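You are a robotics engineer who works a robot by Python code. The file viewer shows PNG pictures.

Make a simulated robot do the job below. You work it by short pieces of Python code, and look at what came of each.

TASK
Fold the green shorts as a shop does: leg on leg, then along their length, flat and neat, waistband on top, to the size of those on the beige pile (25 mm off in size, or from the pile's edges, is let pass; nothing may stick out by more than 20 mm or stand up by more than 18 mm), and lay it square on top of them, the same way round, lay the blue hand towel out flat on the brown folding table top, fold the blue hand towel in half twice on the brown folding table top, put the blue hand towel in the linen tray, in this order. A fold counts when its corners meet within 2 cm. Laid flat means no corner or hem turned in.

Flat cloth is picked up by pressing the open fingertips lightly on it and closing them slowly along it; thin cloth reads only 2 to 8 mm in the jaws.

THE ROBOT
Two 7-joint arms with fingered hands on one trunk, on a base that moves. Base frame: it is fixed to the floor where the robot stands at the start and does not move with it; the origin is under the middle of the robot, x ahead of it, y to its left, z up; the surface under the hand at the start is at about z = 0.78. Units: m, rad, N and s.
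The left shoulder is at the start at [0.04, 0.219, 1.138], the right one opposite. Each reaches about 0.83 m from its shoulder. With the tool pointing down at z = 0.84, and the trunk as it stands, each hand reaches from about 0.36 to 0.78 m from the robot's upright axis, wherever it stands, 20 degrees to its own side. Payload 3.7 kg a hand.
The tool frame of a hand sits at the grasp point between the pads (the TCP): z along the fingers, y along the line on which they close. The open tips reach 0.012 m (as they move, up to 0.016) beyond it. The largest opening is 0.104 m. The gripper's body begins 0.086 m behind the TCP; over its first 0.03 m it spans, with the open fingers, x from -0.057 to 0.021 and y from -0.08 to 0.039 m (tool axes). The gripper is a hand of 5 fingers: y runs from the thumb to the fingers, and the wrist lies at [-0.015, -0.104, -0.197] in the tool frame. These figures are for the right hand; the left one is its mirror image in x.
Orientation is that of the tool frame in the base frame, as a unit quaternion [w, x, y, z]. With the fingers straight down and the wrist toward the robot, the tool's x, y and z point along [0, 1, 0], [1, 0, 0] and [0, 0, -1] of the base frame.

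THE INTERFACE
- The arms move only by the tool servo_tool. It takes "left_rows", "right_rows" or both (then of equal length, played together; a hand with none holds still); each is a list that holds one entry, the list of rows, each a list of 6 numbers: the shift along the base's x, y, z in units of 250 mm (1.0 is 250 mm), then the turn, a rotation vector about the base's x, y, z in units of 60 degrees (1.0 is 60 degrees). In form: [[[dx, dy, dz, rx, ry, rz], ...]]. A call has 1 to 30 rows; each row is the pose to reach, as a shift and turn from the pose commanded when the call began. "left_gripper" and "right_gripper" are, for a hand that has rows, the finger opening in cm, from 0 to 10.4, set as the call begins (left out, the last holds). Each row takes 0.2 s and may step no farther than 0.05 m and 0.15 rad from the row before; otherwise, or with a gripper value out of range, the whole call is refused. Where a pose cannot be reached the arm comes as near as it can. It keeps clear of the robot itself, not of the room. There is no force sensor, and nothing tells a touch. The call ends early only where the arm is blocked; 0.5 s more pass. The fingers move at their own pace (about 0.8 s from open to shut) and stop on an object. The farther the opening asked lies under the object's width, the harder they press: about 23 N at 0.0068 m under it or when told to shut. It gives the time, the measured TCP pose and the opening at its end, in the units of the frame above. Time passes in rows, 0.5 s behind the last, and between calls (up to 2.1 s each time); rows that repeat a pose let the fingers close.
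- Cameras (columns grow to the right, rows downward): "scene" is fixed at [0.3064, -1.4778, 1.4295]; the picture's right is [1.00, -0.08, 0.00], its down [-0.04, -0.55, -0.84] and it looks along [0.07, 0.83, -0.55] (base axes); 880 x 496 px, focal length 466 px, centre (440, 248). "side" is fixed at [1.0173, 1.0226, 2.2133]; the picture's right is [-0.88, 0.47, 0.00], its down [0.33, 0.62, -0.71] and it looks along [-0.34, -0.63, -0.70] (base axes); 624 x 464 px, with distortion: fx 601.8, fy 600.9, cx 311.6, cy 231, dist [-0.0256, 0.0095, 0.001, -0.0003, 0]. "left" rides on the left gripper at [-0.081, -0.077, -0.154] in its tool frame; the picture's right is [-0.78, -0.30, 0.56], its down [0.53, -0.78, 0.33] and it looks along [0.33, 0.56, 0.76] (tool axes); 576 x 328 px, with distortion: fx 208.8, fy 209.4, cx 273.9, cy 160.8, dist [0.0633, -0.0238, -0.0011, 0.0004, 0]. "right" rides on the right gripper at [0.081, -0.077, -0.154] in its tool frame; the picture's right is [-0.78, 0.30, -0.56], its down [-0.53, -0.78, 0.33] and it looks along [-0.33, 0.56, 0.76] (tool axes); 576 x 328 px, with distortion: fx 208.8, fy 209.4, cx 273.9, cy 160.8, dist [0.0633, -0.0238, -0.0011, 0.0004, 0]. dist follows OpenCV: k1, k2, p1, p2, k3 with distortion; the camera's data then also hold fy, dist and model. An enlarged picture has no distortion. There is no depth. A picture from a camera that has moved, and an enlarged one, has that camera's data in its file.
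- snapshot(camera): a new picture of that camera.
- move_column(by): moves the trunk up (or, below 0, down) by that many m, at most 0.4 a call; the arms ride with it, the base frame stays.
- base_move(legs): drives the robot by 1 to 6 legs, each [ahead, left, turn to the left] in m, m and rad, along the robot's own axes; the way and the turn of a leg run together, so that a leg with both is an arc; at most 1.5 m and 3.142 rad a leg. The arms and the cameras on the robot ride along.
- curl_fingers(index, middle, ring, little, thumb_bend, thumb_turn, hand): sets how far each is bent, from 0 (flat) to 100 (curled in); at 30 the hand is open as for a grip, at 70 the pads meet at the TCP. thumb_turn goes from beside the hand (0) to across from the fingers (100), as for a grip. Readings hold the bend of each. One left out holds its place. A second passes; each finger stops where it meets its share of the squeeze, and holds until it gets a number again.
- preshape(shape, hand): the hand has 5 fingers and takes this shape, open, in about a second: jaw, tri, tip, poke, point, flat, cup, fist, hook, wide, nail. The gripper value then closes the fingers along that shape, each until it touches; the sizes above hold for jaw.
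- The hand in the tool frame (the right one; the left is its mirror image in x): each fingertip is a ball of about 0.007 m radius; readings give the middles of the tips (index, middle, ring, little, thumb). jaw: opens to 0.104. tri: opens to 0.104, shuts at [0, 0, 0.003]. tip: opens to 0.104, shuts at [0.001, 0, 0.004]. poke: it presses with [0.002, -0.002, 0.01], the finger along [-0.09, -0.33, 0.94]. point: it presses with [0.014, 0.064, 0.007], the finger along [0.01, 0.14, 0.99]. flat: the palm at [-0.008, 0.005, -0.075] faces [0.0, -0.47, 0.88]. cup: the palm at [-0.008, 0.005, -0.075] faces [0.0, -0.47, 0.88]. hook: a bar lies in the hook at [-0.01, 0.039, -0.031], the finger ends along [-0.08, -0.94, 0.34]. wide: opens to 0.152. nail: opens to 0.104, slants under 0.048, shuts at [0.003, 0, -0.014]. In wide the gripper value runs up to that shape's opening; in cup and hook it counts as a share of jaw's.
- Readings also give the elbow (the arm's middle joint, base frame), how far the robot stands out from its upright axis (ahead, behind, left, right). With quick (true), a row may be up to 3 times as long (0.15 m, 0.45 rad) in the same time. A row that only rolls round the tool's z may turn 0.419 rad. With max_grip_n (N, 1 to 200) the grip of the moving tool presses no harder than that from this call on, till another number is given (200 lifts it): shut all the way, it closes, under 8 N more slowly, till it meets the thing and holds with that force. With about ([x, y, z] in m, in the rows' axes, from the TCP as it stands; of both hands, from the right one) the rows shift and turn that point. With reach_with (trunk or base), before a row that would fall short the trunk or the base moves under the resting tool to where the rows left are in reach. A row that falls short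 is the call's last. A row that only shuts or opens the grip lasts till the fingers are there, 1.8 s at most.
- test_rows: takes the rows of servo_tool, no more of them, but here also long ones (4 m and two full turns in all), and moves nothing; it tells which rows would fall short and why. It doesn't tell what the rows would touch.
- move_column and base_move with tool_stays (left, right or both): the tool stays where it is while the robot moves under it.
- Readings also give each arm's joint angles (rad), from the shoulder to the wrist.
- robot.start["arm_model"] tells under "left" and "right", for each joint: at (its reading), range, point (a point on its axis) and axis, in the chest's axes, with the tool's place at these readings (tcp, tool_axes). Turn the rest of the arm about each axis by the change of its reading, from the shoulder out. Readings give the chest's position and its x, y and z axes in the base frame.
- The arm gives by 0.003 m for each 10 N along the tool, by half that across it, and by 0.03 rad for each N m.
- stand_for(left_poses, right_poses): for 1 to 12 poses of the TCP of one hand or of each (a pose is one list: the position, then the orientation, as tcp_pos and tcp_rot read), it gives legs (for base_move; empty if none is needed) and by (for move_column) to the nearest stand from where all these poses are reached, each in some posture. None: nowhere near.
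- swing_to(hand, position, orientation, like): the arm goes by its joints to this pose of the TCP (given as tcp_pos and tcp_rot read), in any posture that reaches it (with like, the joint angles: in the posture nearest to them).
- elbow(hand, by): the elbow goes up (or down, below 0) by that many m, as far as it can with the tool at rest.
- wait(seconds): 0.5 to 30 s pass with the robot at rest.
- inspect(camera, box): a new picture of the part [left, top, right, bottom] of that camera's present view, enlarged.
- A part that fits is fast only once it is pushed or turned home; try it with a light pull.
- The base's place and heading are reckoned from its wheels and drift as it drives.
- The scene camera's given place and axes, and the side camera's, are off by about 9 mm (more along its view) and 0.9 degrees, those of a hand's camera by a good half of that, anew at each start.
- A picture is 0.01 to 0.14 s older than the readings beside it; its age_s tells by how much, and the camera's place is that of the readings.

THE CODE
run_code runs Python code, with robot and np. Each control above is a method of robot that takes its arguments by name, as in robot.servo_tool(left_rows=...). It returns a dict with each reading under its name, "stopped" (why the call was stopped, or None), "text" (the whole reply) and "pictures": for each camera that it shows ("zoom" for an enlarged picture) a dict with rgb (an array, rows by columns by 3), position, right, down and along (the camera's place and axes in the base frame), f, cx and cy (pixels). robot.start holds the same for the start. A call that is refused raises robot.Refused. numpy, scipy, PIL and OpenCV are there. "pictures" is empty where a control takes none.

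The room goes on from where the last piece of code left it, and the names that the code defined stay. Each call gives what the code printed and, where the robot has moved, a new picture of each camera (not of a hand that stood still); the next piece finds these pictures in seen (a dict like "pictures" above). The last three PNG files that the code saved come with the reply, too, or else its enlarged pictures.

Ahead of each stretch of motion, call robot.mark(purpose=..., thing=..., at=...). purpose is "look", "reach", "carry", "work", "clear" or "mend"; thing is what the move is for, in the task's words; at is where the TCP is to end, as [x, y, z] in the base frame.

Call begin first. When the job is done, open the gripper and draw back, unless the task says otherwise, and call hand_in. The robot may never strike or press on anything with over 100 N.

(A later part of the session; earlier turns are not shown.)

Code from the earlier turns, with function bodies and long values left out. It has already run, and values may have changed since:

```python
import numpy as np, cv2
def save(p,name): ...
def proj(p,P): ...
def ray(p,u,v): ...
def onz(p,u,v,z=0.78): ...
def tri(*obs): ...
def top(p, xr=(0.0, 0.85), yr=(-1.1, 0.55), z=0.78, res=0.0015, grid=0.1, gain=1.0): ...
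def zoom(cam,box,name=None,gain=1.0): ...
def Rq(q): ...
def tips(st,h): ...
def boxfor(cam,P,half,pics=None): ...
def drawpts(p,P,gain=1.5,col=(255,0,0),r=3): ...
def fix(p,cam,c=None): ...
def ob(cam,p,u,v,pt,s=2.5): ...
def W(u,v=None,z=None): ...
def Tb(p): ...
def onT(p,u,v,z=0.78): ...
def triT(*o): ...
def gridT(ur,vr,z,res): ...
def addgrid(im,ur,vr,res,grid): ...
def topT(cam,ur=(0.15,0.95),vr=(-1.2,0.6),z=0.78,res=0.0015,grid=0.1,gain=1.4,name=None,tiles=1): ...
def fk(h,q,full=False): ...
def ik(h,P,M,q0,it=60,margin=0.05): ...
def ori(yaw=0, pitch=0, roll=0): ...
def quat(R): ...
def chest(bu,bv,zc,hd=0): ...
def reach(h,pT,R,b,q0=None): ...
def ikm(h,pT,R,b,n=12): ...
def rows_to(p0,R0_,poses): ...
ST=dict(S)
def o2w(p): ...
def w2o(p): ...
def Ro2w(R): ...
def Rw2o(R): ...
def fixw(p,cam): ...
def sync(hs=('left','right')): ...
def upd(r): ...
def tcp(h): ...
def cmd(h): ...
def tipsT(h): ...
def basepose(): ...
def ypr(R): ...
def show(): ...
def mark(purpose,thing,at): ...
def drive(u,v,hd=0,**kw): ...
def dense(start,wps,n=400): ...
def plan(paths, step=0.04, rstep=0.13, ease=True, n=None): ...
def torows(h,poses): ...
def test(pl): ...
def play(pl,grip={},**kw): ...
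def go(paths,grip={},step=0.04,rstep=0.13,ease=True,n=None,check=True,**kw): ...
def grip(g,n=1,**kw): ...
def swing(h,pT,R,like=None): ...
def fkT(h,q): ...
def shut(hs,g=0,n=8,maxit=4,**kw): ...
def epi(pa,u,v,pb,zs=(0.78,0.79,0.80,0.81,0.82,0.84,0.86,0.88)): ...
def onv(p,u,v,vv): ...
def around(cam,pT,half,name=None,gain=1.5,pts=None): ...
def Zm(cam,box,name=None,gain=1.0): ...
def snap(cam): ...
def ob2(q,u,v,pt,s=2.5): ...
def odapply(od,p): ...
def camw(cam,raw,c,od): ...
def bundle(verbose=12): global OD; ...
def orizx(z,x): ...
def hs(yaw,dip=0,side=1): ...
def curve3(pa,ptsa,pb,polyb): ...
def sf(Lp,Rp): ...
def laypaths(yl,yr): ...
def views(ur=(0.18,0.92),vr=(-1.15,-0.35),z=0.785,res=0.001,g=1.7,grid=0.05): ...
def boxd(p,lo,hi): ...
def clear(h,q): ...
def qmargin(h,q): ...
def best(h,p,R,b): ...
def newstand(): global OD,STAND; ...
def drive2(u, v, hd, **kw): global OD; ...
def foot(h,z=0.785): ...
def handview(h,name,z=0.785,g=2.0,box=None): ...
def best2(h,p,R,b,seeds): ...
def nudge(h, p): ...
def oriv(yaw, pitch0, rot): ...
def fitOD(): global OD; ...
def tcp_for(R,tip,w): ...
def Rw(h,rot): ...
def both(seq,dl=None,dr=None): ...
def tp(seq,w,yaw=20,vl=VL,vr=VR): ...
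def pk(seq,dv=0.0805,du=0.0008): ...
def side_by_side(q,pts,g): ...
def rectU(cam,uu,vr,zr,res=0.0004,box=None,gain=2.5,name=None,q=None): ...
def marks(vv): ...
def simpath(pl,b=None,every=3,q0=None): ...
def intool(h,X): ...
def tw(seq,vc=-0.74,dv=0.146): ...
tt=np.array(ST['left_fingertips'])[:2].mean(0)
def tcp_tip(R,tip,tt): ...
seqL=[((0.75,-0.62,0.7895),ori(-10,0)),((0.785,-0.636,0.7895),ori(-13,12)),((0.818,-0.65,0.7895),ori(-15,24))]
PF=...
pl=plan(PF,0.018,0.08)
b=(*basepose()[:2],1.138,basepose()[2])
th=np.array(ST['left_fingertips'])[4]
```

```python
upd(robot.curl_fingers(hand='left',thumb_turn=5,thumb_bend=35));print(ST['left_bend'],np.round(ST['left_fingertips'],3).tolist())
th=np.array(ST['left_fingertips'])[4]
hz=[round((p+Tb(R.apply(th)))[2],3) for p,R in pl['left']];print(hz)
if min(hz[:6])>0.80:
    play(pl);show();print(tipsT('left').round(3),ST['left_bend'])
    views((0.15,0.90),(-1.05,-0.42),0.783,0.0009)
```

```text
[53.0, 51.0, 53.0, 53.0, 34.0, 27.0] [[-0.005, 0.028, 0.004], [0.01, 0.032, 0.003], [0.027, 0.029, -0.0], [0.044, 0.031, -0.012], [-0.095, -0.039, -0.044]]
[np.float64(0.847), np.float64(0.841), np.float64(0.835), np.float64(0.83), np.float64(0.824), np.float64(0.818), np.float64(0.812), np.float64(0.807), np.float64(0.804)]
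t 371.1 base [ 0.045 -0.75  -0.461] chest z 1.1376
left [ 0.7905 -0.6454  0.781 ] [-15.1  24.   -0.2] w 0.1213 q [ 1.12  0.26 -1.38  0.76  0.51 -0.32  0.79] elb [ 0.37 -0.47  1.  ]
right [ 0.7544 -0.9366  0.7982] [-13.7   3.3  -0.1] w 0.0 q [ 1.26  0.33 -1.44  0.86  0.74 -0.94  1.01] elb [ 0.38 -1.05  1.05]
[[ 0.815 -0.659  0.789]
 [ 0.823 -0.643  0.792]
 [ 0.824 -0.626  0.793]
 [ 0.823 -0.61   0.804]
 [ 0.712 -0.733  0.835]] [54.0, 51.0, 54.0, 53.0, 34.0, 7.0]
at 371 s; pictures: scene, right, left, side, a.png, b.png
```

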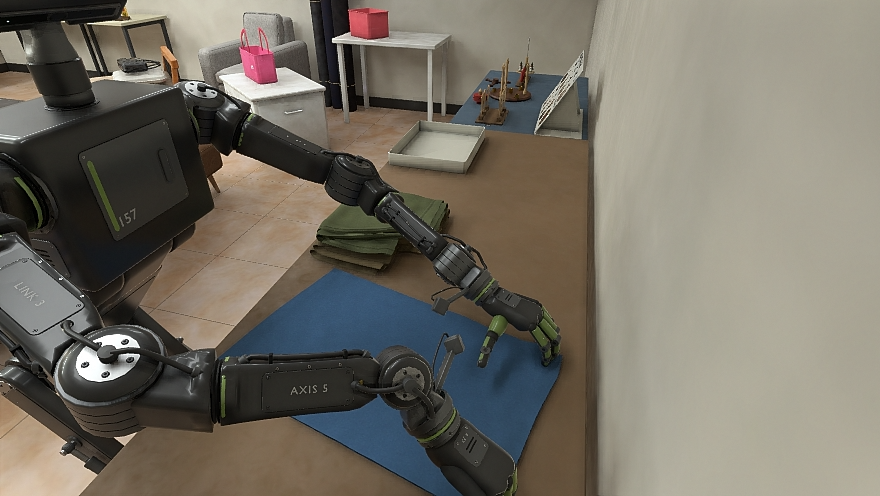

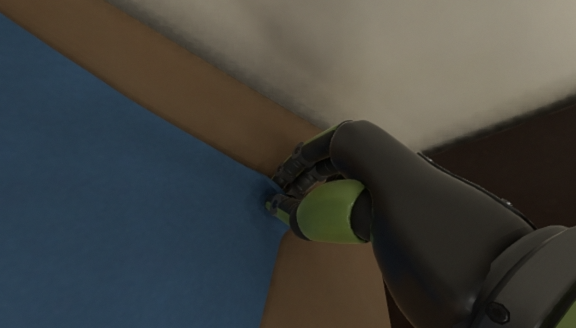

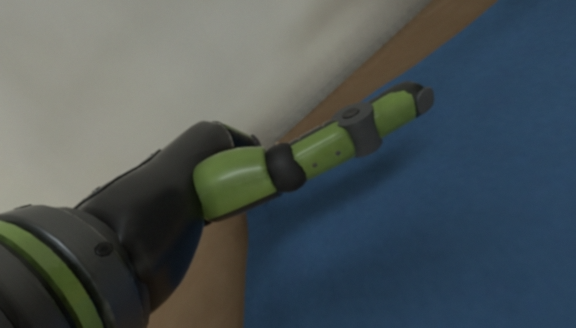

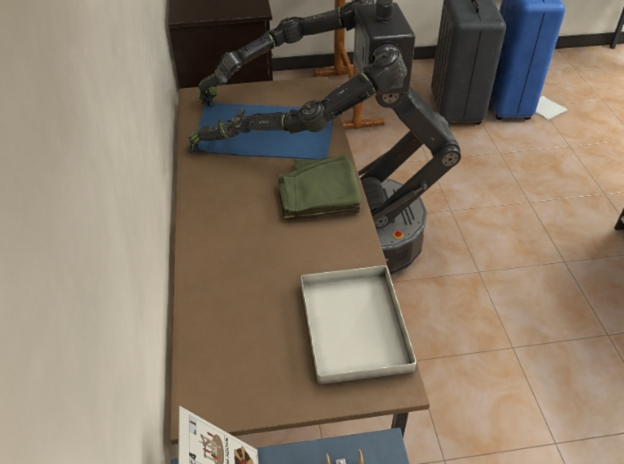

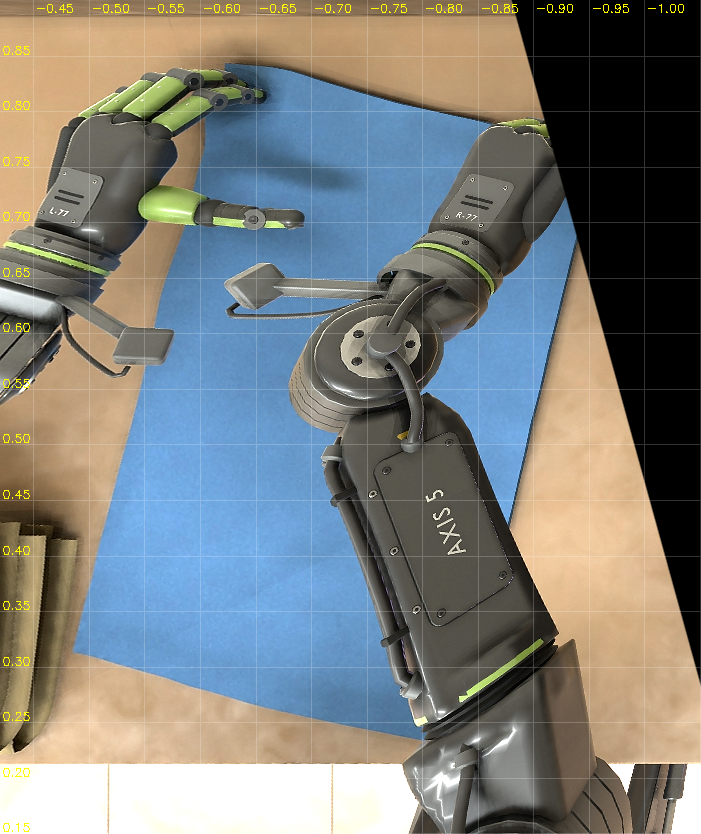

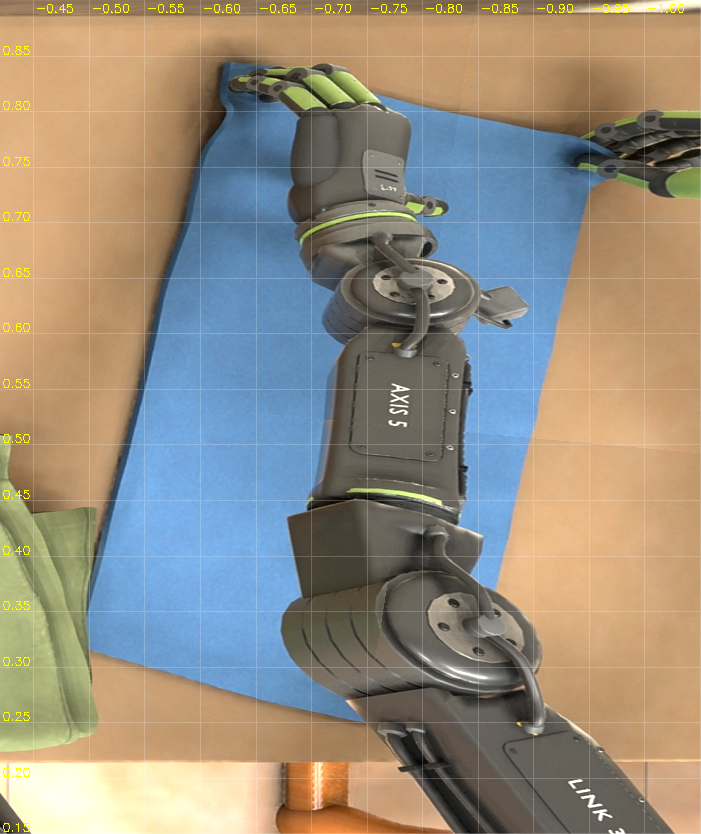

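```python
mark('clear','blue hand towel',(0.66,-0.88,0.92))
L,RL=cmd('left');R_,RR=cmd('right');fw=np.array([0.97,-0.24,0])
pl={'left':[(L+fw*a+np.array([0,0,z]),RL) for a,z in[(0.003,0),(0.006,0.001),(0.006,0.012),(0.004,0.03),(0,0.055)]],
    'right':[(R_+fw*a+np.array([0,0,z]),RR) for a,z in[(0.003,0.001),(0.007,0.002),(0.01,0.003),(0.012,0.012),(0.011,0.035)]]}
play(pl,{'right':5.0})
go({'left':[((0.74,-0.62,0.89),ori(-14,15)),((0.60,-0.57,0.93),ori(-12,2))],'right':[((0.72,-0.915,0.895),ori(-10,2)),((0.55,-0.84,0.93),ori(-5,0))]},grip={'left':6.0},step=0.04,check=False)
show()
drive2(-0.135,-0.70,0);show()
views((0.15,0.90),(-1.05,-0.42),0.783,0.0009)
```

```text
t 374.8 base [ 0.045 -0.75  -0.461] chest z 1.1381
left [ 0.601  -0.5706  0.9315] [-12.    2.1   0. ] w 0.0587 q [ 1.42  0.84 -1.41  1.82  1.   -1.15  0.84] elb [ 0.31 -0.3   1.11]
right [ 0.5509 -0.8385  0.9257] [-5.  -0.1  0.1] w 0.0502 q [ 1.39  0.58 -1.4   1.94  0.82 -1.58  1.39] elb [ 0.36 -1.13  1.09]
t 376.9 base [-0.142 -0.696  0.226] chest z 1.1376
left [ 0.4139 -0.5142  0.9316] [-11.7   1.8  -0.1] w 0.0587 q [ 1.42  0.84 -1.41  1.81  1.   -1.15  0.84] elb [ 0.12 -0.25  1.11]
right [ 0.3655 -0.7824  0.9265] [-4.6 -0.   0. ] w 0.0502 q [ 1.39  0.58 -1.4   1.94  0.82 -1.58  1.38] elb [ 0.17 -1.07  1.09]
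at 377 s; pictures: scene, right, left, side, a.png, b.png
```

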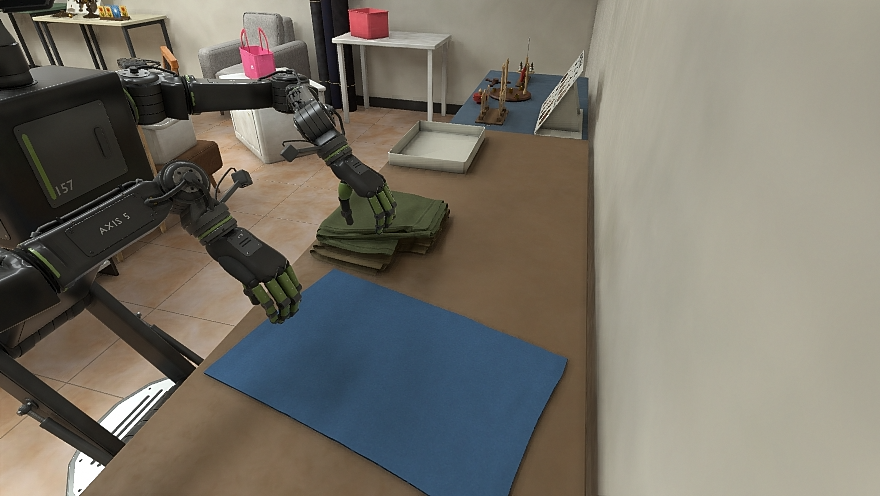

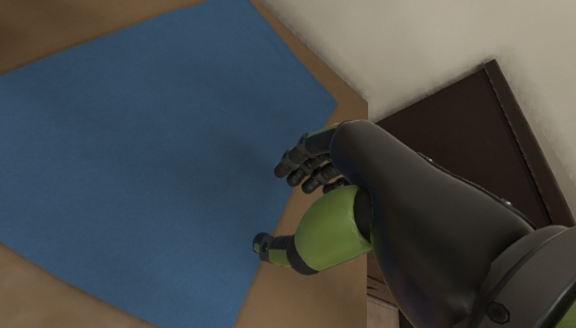

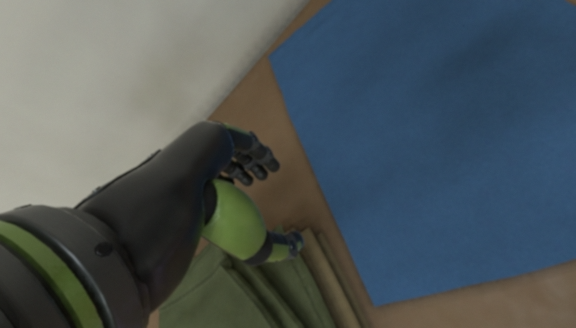

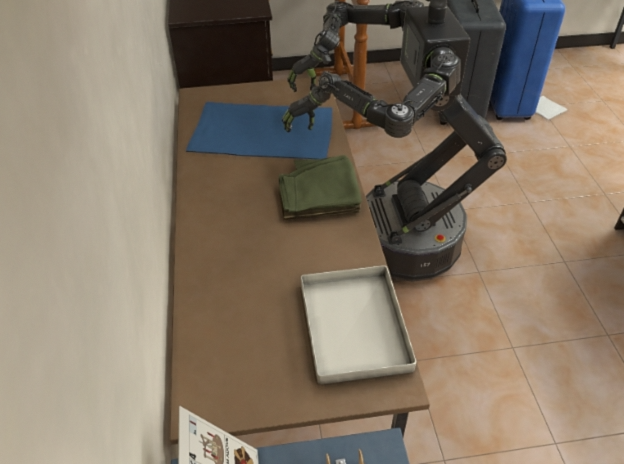

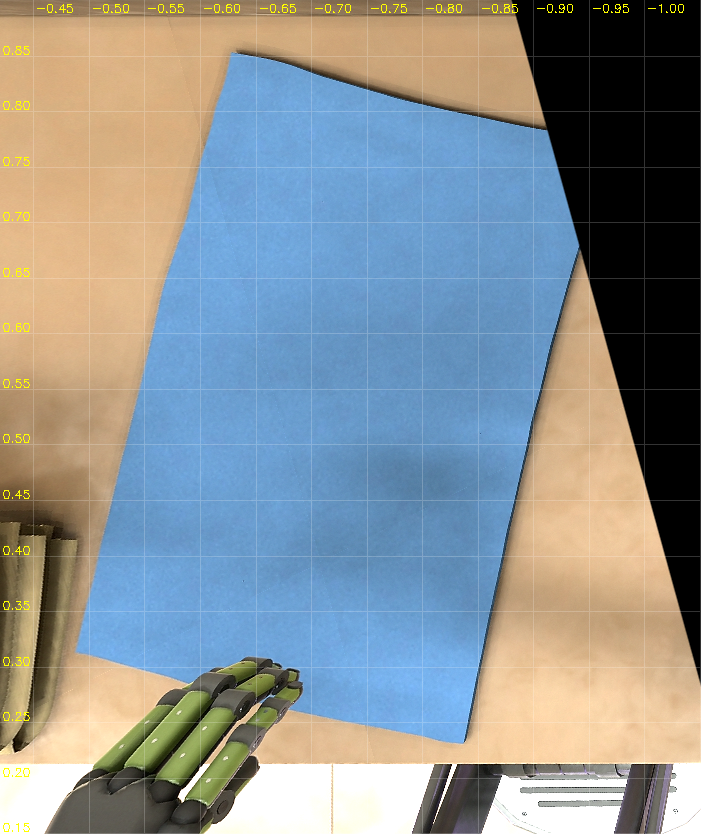

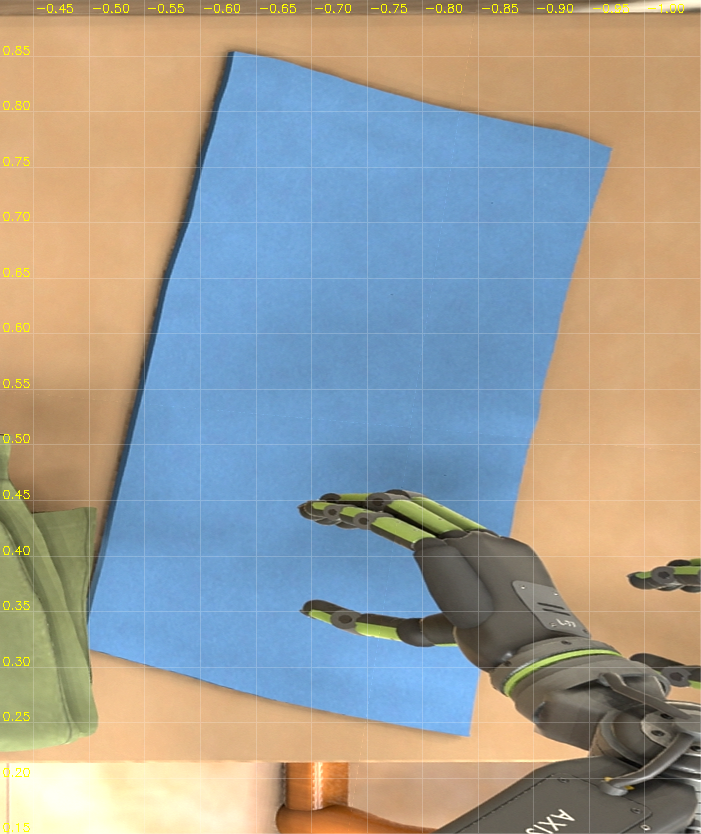

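```python
import cv2
def bluemask(rgb):
    r,g,b_=[rgb[...,i].astype(float) for i in range(3)]
    return ((b_-r)/(b_+r+1e-6)>0.12)&(b_>r+8)
def corner(q,px,dirT=None,rad=40,dirpx=None):
    # extreme blue pixel near px along an image direction
    m=cv2.morphologyEx(bluemask(q['rgb']).astype(np.uint8),cv2.MORPH_OPEN,np.ones((2,2),np.uint8))>0
    ys,xs=np.nonzero(m);k=(np.hypot(xs-px[0],ys-px[1])<rad);xs,ys=xs[k],ys[k]
    d=np.array(dirpx,float) if dirpx is not None else np.array(px)-[xs.mean(),ys.mean()]
    i=np.argmax(xs*d[0]+ys*d[1]);return float(xs[i]),float(ys[i])
def seecorner(cam,pT,half=0.05):
    q=around(cam,pT,half);px=proj(q,W(np.array([pT])))[0];c=corner(q,px,rad=110);return q,c
C0={'D':(0.313,-0.488,0.784),'B':(0.234,-0.839,0.784),'C':(0.853,-0.629,0.784),'A':(0.766,-0.970,0.784)}
ims=[];CN={}
for k,p in C0.items():
    o=[]
    for cam in('scene','side'):
        if k=='A' and cam=='scene': continue
        q,c=seecorner(cam,p);o.append((q,*c));im=np.ascontiguousarray(np.clip(q['rgb']*1.8,0,255).astype(np.uint8));cv2.circle(im,(int(c[0]),int(c[1])),4,(255,0,0),1)
        x0=int(np.clip(c[0]-130,0,im.shape[1]-260));y0=int(np.clip(c[1]-110,0,im.shape[0]-220));ims.append(im[y0:y0+220,x0:x0+260])
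    print(k,[onT(*x,0.783).round(4).tolist() for x in o],triT(*o) if len(o)>1 else '')
ims.append(ims[-1]*0);save(np.vstack([np.hstack(ims[:4]),np.hstack(ims[4:])]),'a.png')
zs=Zm('scene',[235,170,415,335]);zd=Zm('side',[270,60,335,140]);pts=np.vstack([tipsT('left'),tipsT('right')])
save(drawpts(zs,W(pts),2.2),'b.png');save(drawpts(zd,W(pts),2.0),'c.png')
```

```text
Traceback (most recent call last):
  File "code173", line 12, in seecorner
    q=around(cam,pT,half);px=proj(q,W(np.array([pT])))[0];c=corner(q,px,rad=110);return q,c
  File "code28", line 3, in around
    p=snap(cam);box=boxfor(cam,W(pT),half,{cam:p});q=Zm(cam,box)
                                                     ~~^^^^^^^^^
  File "code29", line 6, in Zm
    p=_zoom0(cam,box,name,float(gain));q=fixw(p,cam);q['raw']={k:w for k,w in p.items() if k!='rgb'};q['cam']=cam;q['stand']=STAND;return q
  File "code3", line 3, in zoom
    p=robot.inspect(camera=cam,box=[int(b) for b in box])['pictures']['zoom']
      ~~~~~~~~~~~~~^^^^^^^^^^^^^^^^^^^^^^^^^^^^^^^^^^^^^^
Refused: the box must be [left, top, right, bottom]
at 377 s; pictures: none, as the robot has not moved
```

```python
def seecorner(cam,pT,half=25):
    p=snap(cam);c=proj(p,W(np.array([pT])))[0];H_,W_=p['rgb'].shape[:2]
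    x0=int(np.clip(c[0]-half,0,W_-2*half));y0=int(np.clip(c[1]-half,0,H_-2*half))
    q=Zm(cam,[x0,y0,x0+2*half,y0+2*half]);px=proj(q,W(np.array([pT])))[0];return q,corner(q,px,rad=90)
def corners(C0,name='a.png',skip=(),z=0.783,cams=('scene','side')):
    ims=[];out={}
    for k,p in C0.items():
        o=[]
        for cam in cams:
            if (k,cam) in skip: continue
            q,c=seecorner(cam,p);o.append((q,*c));im=np.ascontiguousarray(np.clip(q['rgb']*1.8,0,255).astype(np.uint8));cv2.circle(im,(int(c[0]),int(c[1])),4,(255,0,0),1)
            x0=int(np.clip(c[0]-130,0,im.shape[1]-260));y0=int(np.clip(c[1]-110,0,im.shape[0]-220));t=np.ascontiguousarray(im[y0:y0+220,x0:x0+260]);cv2.putText(t,k+' '+cam,(3,14),cv2.FONT_HERSHEY_SIMPLEX,0.5,(255,0,0),1);ims.append(t)
        out[k]=[onT(*x,z) for x in o];print(k,[x.round(4).tolist() for x in out[k]],triT(*o) if len(o)>1 else '')
    while len(ims)%4: ims.append(ims[-1]*0)
    save(np.vstack([np.hstack(ims[i:i+4]) for i in range(0,len(ims),4)]),name);return out
CN=corners(C0,skip=[('A','scene')])
zs=Zm('scene',[235,170,415,335]);zd=Zm('side',[270,60,335,140]);pts=np.vstack([tipsT('left'),tipsT('right')])
save(drawpts(zs,W(pts),2.2),'b.png');save(drawpts(zd,W(pts),2.0),'c.png')
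```

```text
D [[0.3138, -0.4879, 0.783], [0.3168, -0.4996, 0.783]] (array([ 0.3175, -0.4938,  0.7878]), [0.0002, 0.0002])
B [[0.2318, -0.837, 0.783], [0.2378, -0.8406, 0.783]] (array([ 0.2365, -0.839 ,  0.7855]), [0.0021, 0.0021])
C [[0.8534, -0.6281, 0.783], [0.8532, -0.6262, 0.783]] (array([ 0.8534, -0.6273,  0.7822]), [0.0001, 0.0001])
A [[0.7668, -0.9683, 0.783]]
at 377 s; pictures: a.png, b.png, c.png
```

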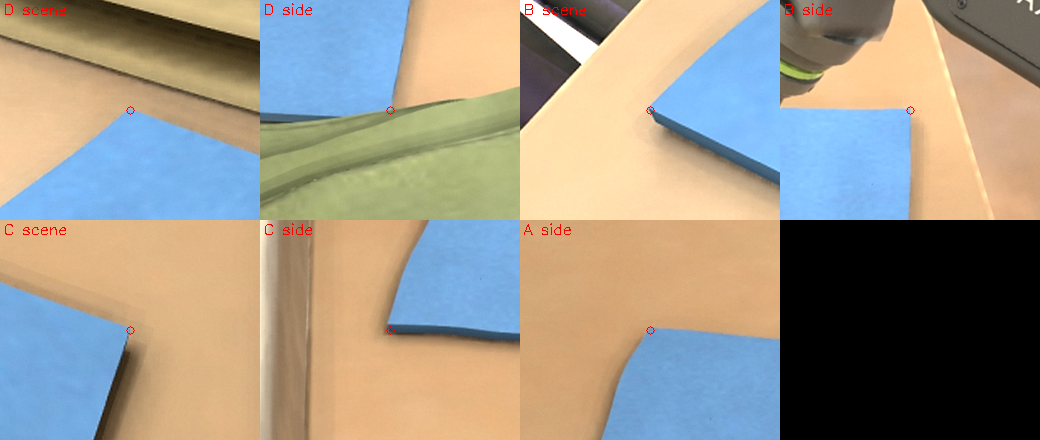

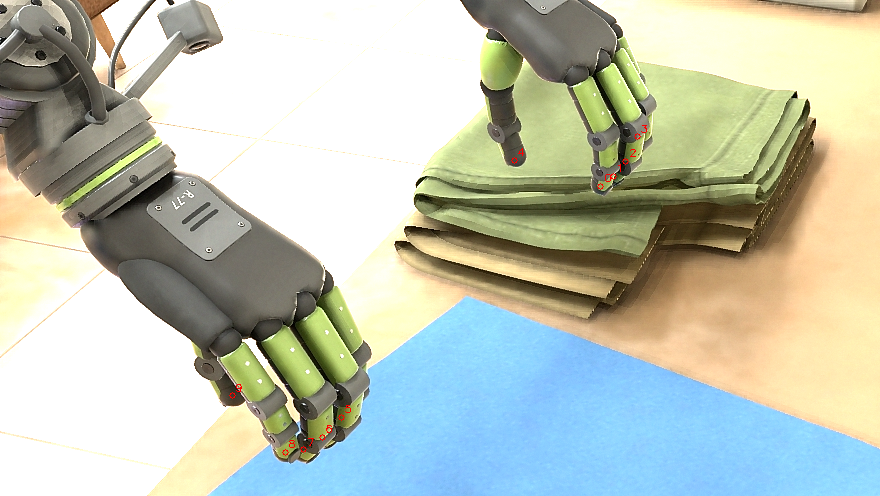

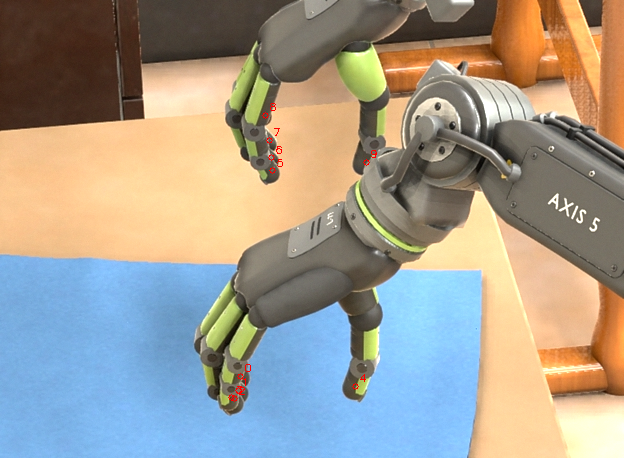

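```python
tl=tips(ST,'left');tr=tips(ST,'right')
ob2(zs,514,157,tl[4]);ob2(zs,601,183,tl[0]);ob2(zs,231,396,tr[4]);ob2(zs,288,451,tr[3],3)
ob2(zd,355,392,tl[4]);ob2(zd,364,167,tr[4]);ob2(zd,270,174,tr[0]);fitOD()
D0=np.array([0.3145,-0.4885]);B0=np.array([0.2345,-0.839]);M0=(D0+B0)/2;th0=np.degrees(np.arctan2(-(D0-B0)[0],(D0-B0)[1]));hw=np.linalg.norm(D0-B0)/2;print(th0,hw)
M1=np.array([0.166,-0.733])
def dragpose(s,z,p,w=6.0,dep=0.054,lat=0.031):
    M=M0+(M1-M0)*s;th=th0*(1-s);a=np.array([np.cos(np.radians(th)),np.sin(np.radians(th))]);l=np.array([-a[1],a[0]]);o={}
    for h,sg in(('left',1),('right',-1)):
        t=M+a*dep+sg*l*(hw-lat);R=ori(th-sg*10,p);o[h]=(tcp_for(R,(*t,z),w),R)
    return o
def seqd(L): return {h:[x[h] for x in L] for h in('left','right')}
Pa=seqd([dragpose(0,0.85,-3),dragpose(0,0.812,-4),dragpose(0,0.7895,-4)])
Pb=seqd([dragpose(0.35,0.7895,-4),dragpose(0.68,0.7895,-3),dragpose(0.87,0.7895,13),dragpose(1,0.7895,30)])
b=(*basepose()[:2],1.138,basepose()[2])
pl=plan(Pa,0.035);qq=simpath(pl,b,0)
for h in Pb: print(h,[(p+Tb(R.apply([0,-0.037,0.003]))).round(3).tolist() for p,R in Pb[h]])
mark('reach','blue hand towel',Pa['right'][-1][0])
play(pl,{'left':6.0,'right':6.0});show()
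for h in('left','right'): print(h,tipsT(h).round(3).tolist())
zs=Zm('scene',[150,200,430,420],'a.png',2.0)
```

```text
res [ 0.3  0.7  0.2  0.5  1.6 -1.   0.2 -0.3  0.3 -1.8  0.6 -1.6  0.5 -0.9] OD [-0.0051  0.0211  0.0354] base [-0.1418 -0.6957  0.4021]
-12.8572457501439 0.17975695396840702
left maxerr 0.0002 min elbow z 1.059 min clear 0.214 end [ 1.18  0.93 -1.55  1.93  0.84 -0.95  0.79]
right maxerr 0.0 min elbow z 1.031 min clear 0.142 end [ 1.11  0.77 -1.59  2.2   0.52 -1.47  1.56]
left [[0.242, -0.525, 0.796], [0.194, -0.548, 0.794], [0.168, -0.562, 0.774], [0.156, -0.573, 0.753]]
right [[0.195, -0.845, 0.796], [0.17, -0.871, 0.794], [0.158, -0.885, 0.774], [0.156, -0.893, 0.753]]
t 379.0 base [-0.142 -0.696  0.402] chest z 1.1399
left [ 0.3255 -0.5168  0.7963] [-22.9  -3.5  -0.1] w 0.058 q [ 1.17  0.94 -1.54  1.95  0.82 -0.94  0.81] elb [ 0.08 -0.23  1.06]
right [ 0.2568 -0.817   0.7967] [-2.9 -3.9  0.2] w 0.0593 q [ 1.1   0.76 -1.58  2.21  0.52 -1.49  1.57] elb [ 0.12 -1.12  1.03]
left [[0.358, -0.536, 0.791], [0.363, -0.521, 0.79], [0.371, -0.508, 0.794], [0.378, -0.494, 0.806], [0.291, -0.502, 0.795]]
right [[0.294, -0.813, 0.789], [0.293, -0.83, 0.79], [0.292, -0.845, 0.794], [0.295, -0.861, 0.806], [0.219, -0.814, 0.796]]
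at 379 s; pictures: scene, right, left, side, a.png
```

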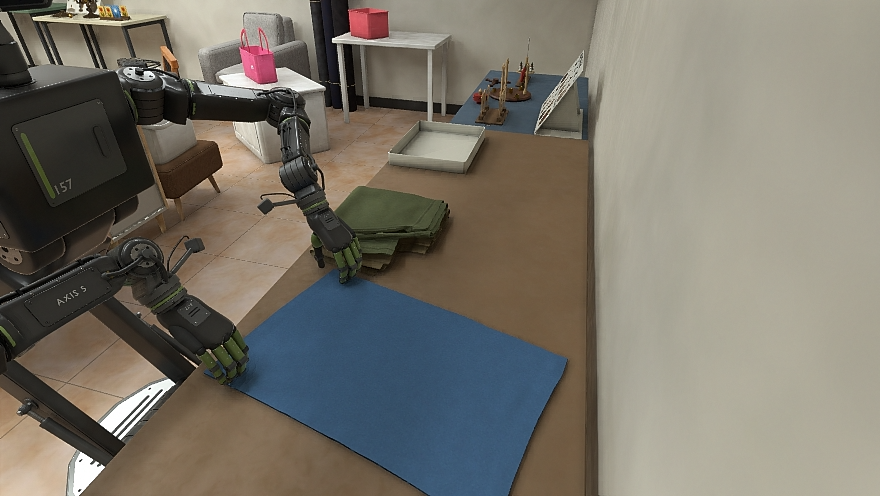

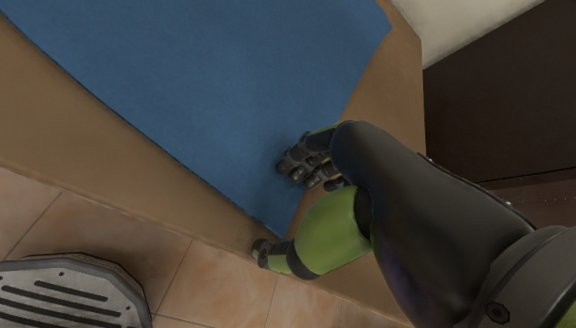

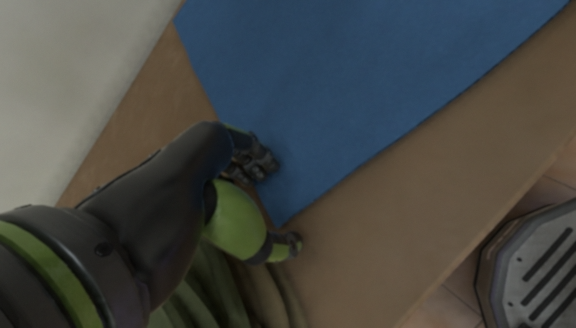

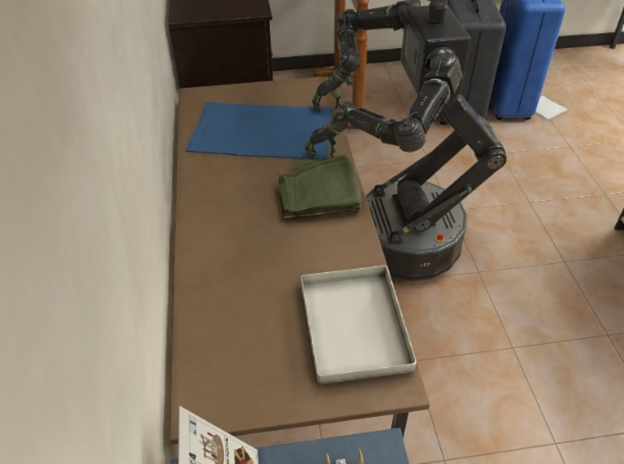

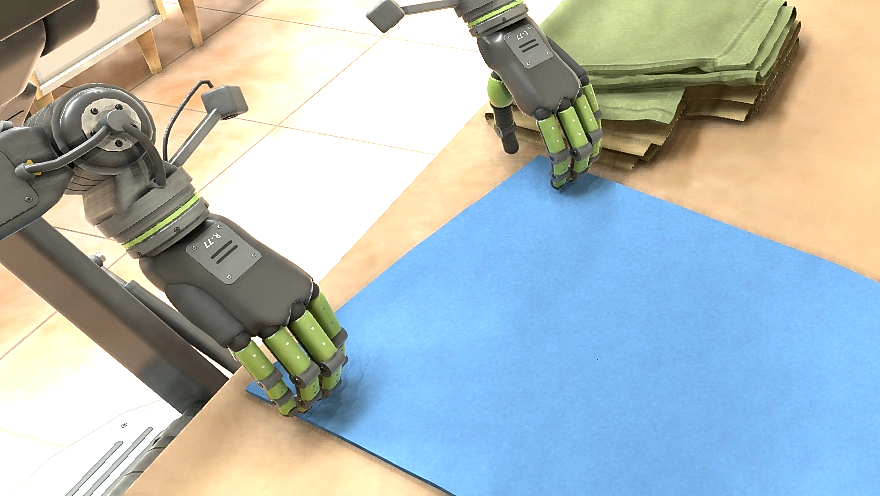

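```python
Pb=seqd([dragpose(0.35,0.7885,-4),dragpose(0.68,0.7885,-3),dragpose(0.87,0.7885,13),dragpose(1,0.789,30)])
pl=plan(Pb,0.02,0.11);simpath(pl,b,0)
mark('work','blue hand towel',Pb['right'][-1][0])
play(pl);show()
for h in('left','right'): print(h,tipsT(h).round(3).tolist())
views((0.10,0.85),(-1.05,-0.42),0.783,0.0009)
```

```text
left maxerr 0.0002 min elbow z 0.954 min clear 0.008 end [ 0.6   0.87 -1.78  2.35 -0.74 -1.42  1.67]
right maxerr 0.0013 min elbow z 1.023 min clear 0.041 end [ 0.63  1.17 -1.83  2.37 -0.84 -1.22  1.87]
t 382.1 base [-0.142 -0.696  0.402] chest z 1.1374
left [ 0.1856 -0.5783  0.7755] [-10.1  30.3   0. ] w 0.0592 q [ 0.59  0.88 -1.78  2.36 -0.76 -1.42  1.66] elb [ 0.01 -0.24  0.96]
right [ 0.1849 -0.889   0.7749] [ 9.9 30.2  0.1] w 0.0593 q [ 0.63  1.18 -1.84  2.38 -0.86 -1.23  1.87] elb [-0.02 -1.2   1.02]
left [[0.218, -0.589, 0.791], [0.221, -0.573, 0.79], [0.222, -0.558, 0.795], [0.22, -0.542, 0.805], [0.155, -0.573, 0.753]]
right [[0.218, -0.877, 0.789], [0.22, -0.894, 0.79], [0.221, -0.91, 0.794], [0.22, -0.925, 0.805], [0.154, -0.894, 0.753]]
at 383 s; pictures: scene, right, left, side, a.png, b.png
```

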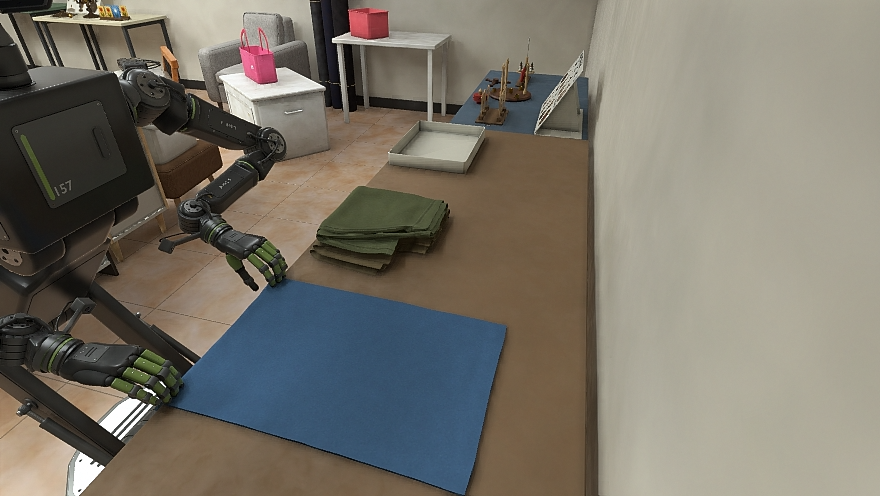

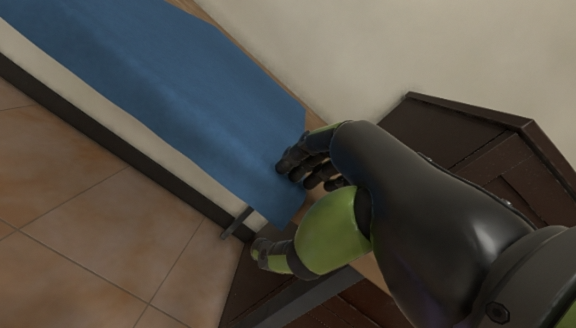

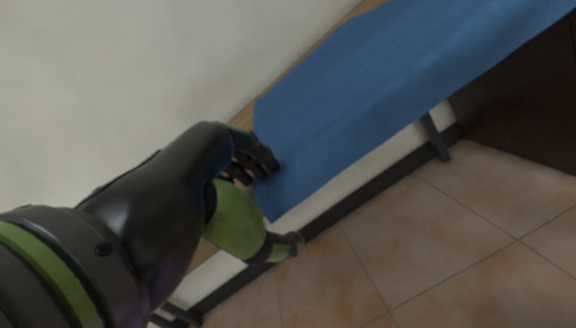

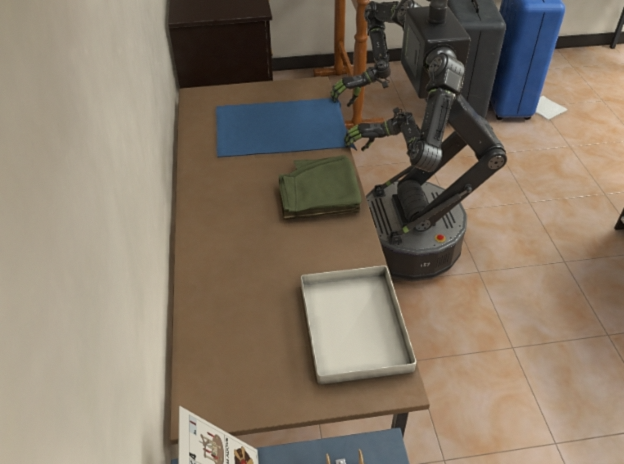

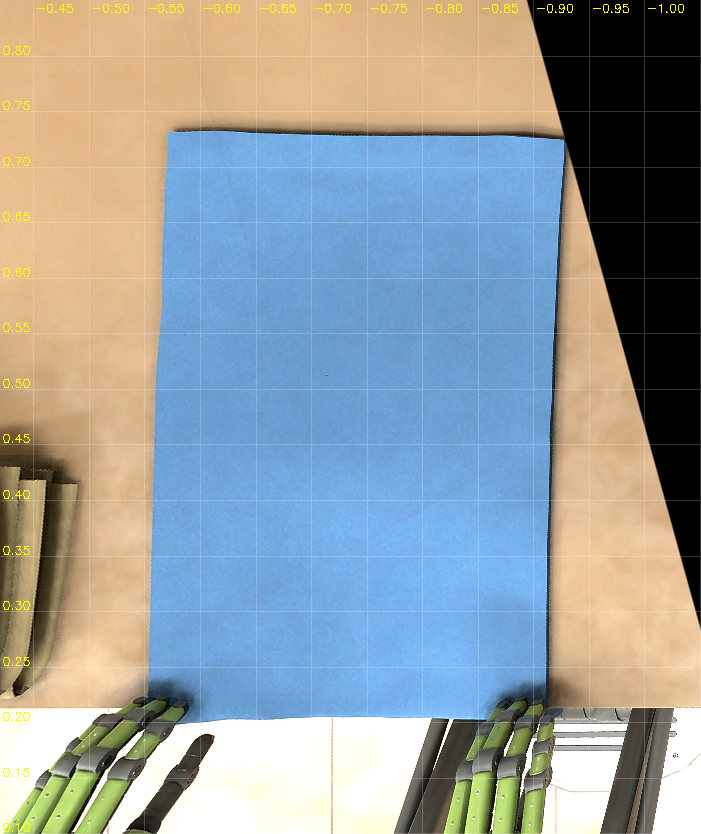

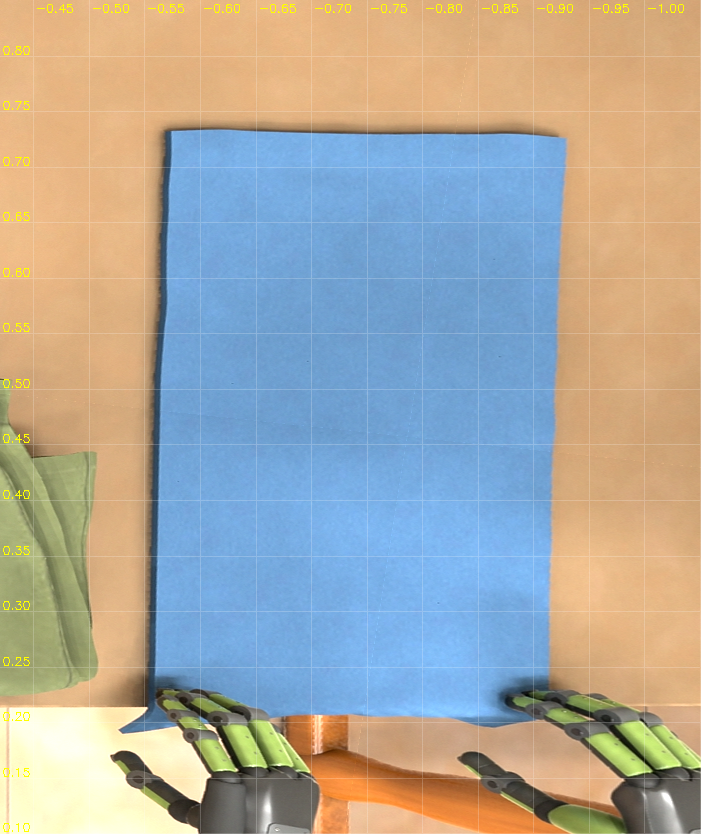

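```python
ql=Zm('left',[230,140,350,260],'a.png',2.6);qr=Zm('right',[220,140,340,260],'b.png',2.6)
qd=Zm('side',[325,85,375,160],'c.png',2.0)
CF=corners({'C':(0.732,-0.571,0.784),'A':(0.725,-0.928,0.784)},name='d.png')
save(np.clip(ql['rgb']*2.6,0,255).astype(np.uint8),'a.png');save(np.clip(qr['rgb']*2.6,0,255).astype(np.uint8),'b.png');save(np.clip(qd['rgb']*2.0,0,255).astype(np.uint8),'c.png')
```

```text
C [[0.7314, -0.5706, 0.783], [0.7312, -0.5683, 0.783]] (array([ 0.7313, -0.5696,  0.7821]), [0.0, 0.0])
A [[0.725, -0.9283, 0.783], [0.7251, -0.9278, 0.783]] (array([ 0.7251, -0.9281,  0.7828]), [0.0001, 0.0001])
at 383 s; pictures: a.png, b.png, c.png
```

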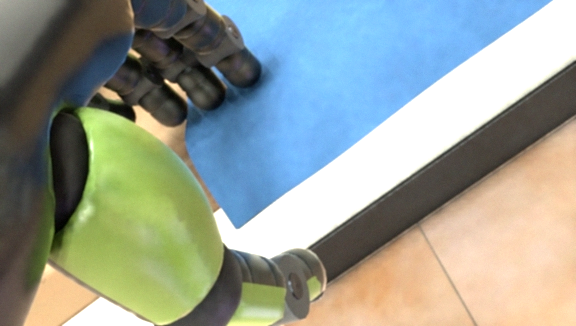

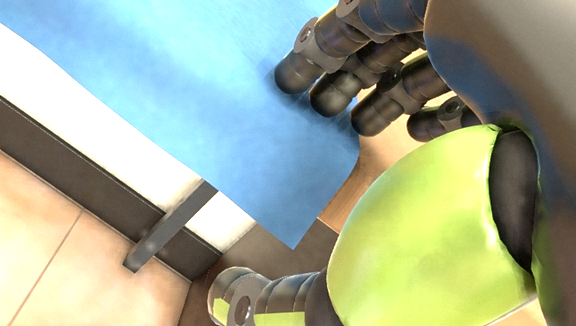

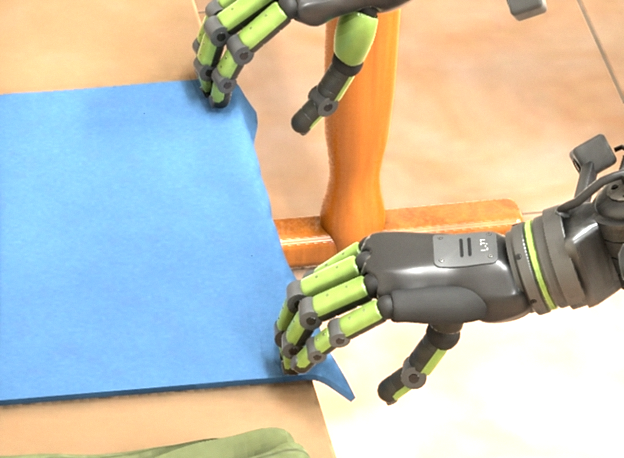

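```python
print('D',triT((ql,237,229),(qd,354,400)),onv(ql,237,229,-0.553).round(4),onv(qd,354,400,-0.553).round(4))
print('B',triT((qr,292,250),(qd,257,127)),onv(qr,292,250,-0.910).round(4),onv(qd,257,127,-0.91).round(4))
for p,vv in[((290,187),-0.58),((320,168),-0.59)]: print('L edge',onv(ql,*p,vv).round(4))
for p,vv in[((235,203),-0.882),((205,178),-0.87)]: print('R edge',onv(qr,*p,vv).round(4))
print('left side edge',[onv(qd,*p,-0.553).round(4).tolist() for p in[(290,378),(315,378),(335,386),(354,400)]])
```

```text
D (array([ 0.185 , -0.557 ,  0.7603]), [0.0001, 0.0001]) [ 0.194 -0.553  0.754] [ 0.186 -0.553  0.763]
B (array([ 0.188 , -0.9126,  0.7454]), [0.0055, 0.0055]) [ 0.179 -0.91   0.758] [ 0.186 -0.91   0.741]
L edge [ 0.188 -0.58   0.759]
L edge [ 0.198 -0.59   0.751]
R edge [ 0.171 -0.882  0.765]
R edge [ 0.172 -0.87   0.766]
left side edge [[0.229, -0.553, 0.786], [0.212, -0.553, 0.784], [0.199, -0.553, 0.776], [0.186, -0.553, 0.763]]
at 383 s; pictures: none, as the robot has not moved
```

```python
def tipz(u,z,p,w=6.0,vl=-0.5805,vr=-0.885,yaw=10):
    return {h:(tcp_for(ori(sg*yaw,p),(u,vv,z),w),ori(sg*yaw,p)) for h,vv,sg in(('left',vl,-1),('right',vr,1))}
def thumbz(u,z,p,w=6.0,vl=-0.579,vr=-0.8845,yaw=10):
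    return {h:(np.array([u,vv,z])-Tb(ori(sg*yaw,p).apply([0,-(w/200+0.007),0.003])),ori(sg*yaw,p)) for h,vv,sg in(('left',vl,-1),('right',vr,1))}
Pc=seqd([tipz(0.2165,0.7895,52),tipz(0.2145,0.790,70),thumbz(0.2,0.742,72),thumbz(0.2,0.769,72)])
pl=plan(Pc,0.016,0.125);simpath(pl,b,0)
print([(p+Tb(R.apply([0,-0.037,0.003]))).round(3).tolist() for p,R in pl['left']])
mark('reach','blue hand towel',(0.203,-0.8845,0.794))
play(pl);show()
for h in('left','right'): print(h,tipsT(h).round(3).tolist())
ql=Zm('left',[230,150,350,280],'a.png',2.6);qr=Zm('right',[210,150,330,280],'b.png',2.6)
qd=Zm('side',[325,85,375,160],'c.png',2.0)
```

```text
left maxerr 0.0002 min elbow z 0.9 min clear 0.016 end [ 0.47  0.74 -1.84  1.9  -1.61 -1.61  2.05]
right maxerr 0.0002 min elbow z 0.938 min clear 0.044 end [ 0.47  0.95 -1.85  1.91 -1.65 -1.63  2.24]
[[0.158, -0.573, 0.75], [0.161, -0.572, 0.744], [0.166, -0.572, 0.737], [0.171, -0.572, 0.732], [0.176, -0.573, 0.727], [0.183, -0.575, 0.723], [0.19, -0.576, 0.722], [0.198, -0.579, 0.735], [0.2, -0.579, 0.75], [0.2, -0.579, 0.762], [0.2, -0.579, 0.769]]
t 386.1 base [-0.142 -0.696  0.402] chest z 1.1382
left [ 0.2083 -0.5817  0.8068] [-9.4 71.9 -0.6] w 0.0592 q [ 0.47  0.74 -1.84  1.91 -1.61 -1.62  2.05] elb [ 0.   -0.27  0.92]
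right [ 0.2087 -0.8835  0.8046] [10.3 71.9 -0.6] w 0.0602 q [ 0.45  0.96 -1.83  1.92 -1.65 -1.62  2.22] elb [-0.02 -1.16  0.96]
left [[0.222, -0.589, 0.841], [0.226, -0.573, 0.84], [0.224, -0.558, 0.843], [0.216, -0.541, 0.847], [0.2, -0.581, 0.77]]
right [[0.224, -0.875, 0.839], [0.225, -0.892, 0.839], [0.225, -0.908, 0.841], [0.217, -0.924, 0.846], [0.2, -0.885, 0.767]]
at 386 s; pictures: scene, right, left, side, a.png, b.png, c.png
```

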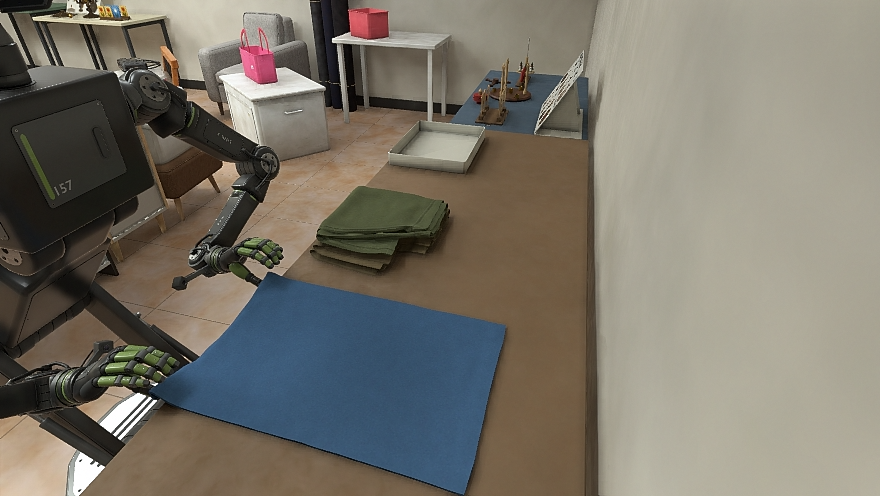

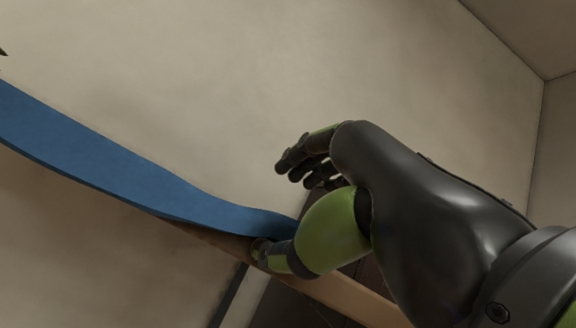

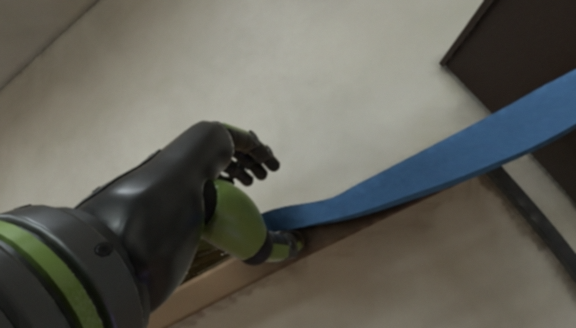

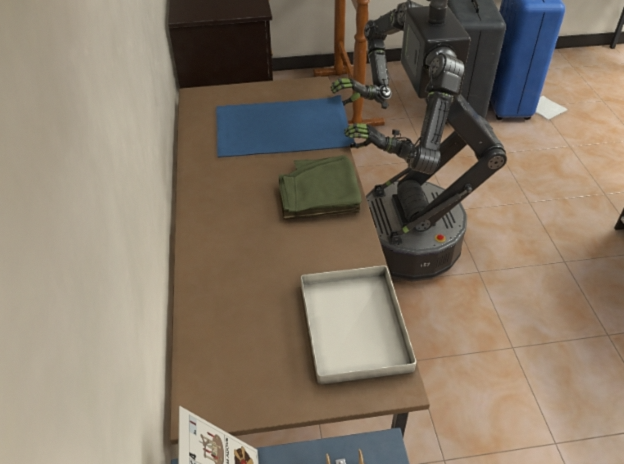

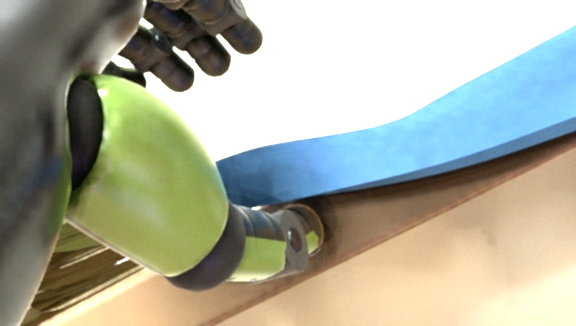

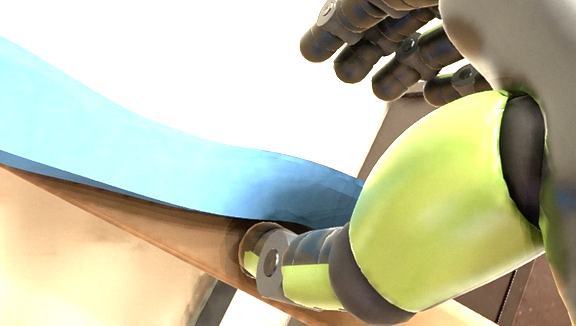

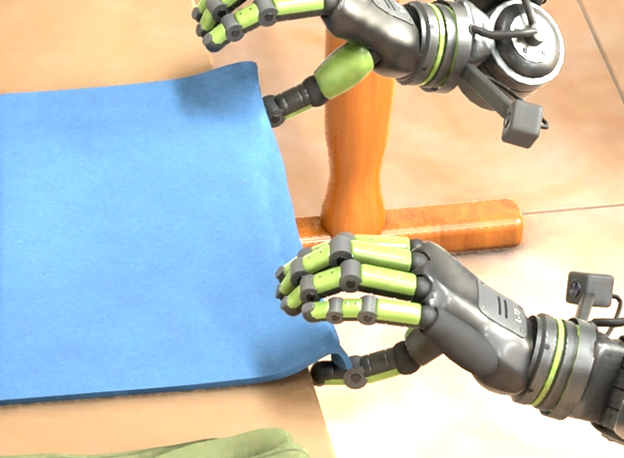

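```python
pl={}
for h in('left','right'):
    p,R=cmd(h);t=np.array([0.2015,p[1],0.7945]);pl[h]=[(p+(t-p)*0.7,R)]+[(t,R)]*9
play(pl,{'left':0,'right':0})
for h in('left','right'): print(h,ST[h+'_width'],ST[h+'_bend'],np.round(ST[h+'_fingertips'],4).tolist())
ql=Zm('left',[230,150,350,280],'a.png',2.6);qr=Zm('right',[210,150,330,280],'b.png',2.6)
qd=Zm('side',[325,85,375,160],'c.png',2.0)
```

```text
left 0.0 [69.0, 71.0, 72.0, 72.0, 70.0, 100.0] [[-0.0062, 0.0073, 0.003], [0.0107, 0.003, 0.0051], [0.027, 0.0, 0.0005], [0.0414, 0.0018, -0.0115], [0.0, -0.0106, 0.0039]]
right 0.0003 [70.0, 69.0, 72.0, 72.0, 70.0, 100.0] [[0.0066, 0.0036, 0.0057], [-0.0112, 0.0062, 0.0048], [-0.0268, 0.0007, -0.0008], [-0.0426, 0.0025, -0.0117], [-0.0005, -0.0126, 0.0053]]
at 390 s; pictures: scene, right, left, side, a.png, b.png, c.png
```

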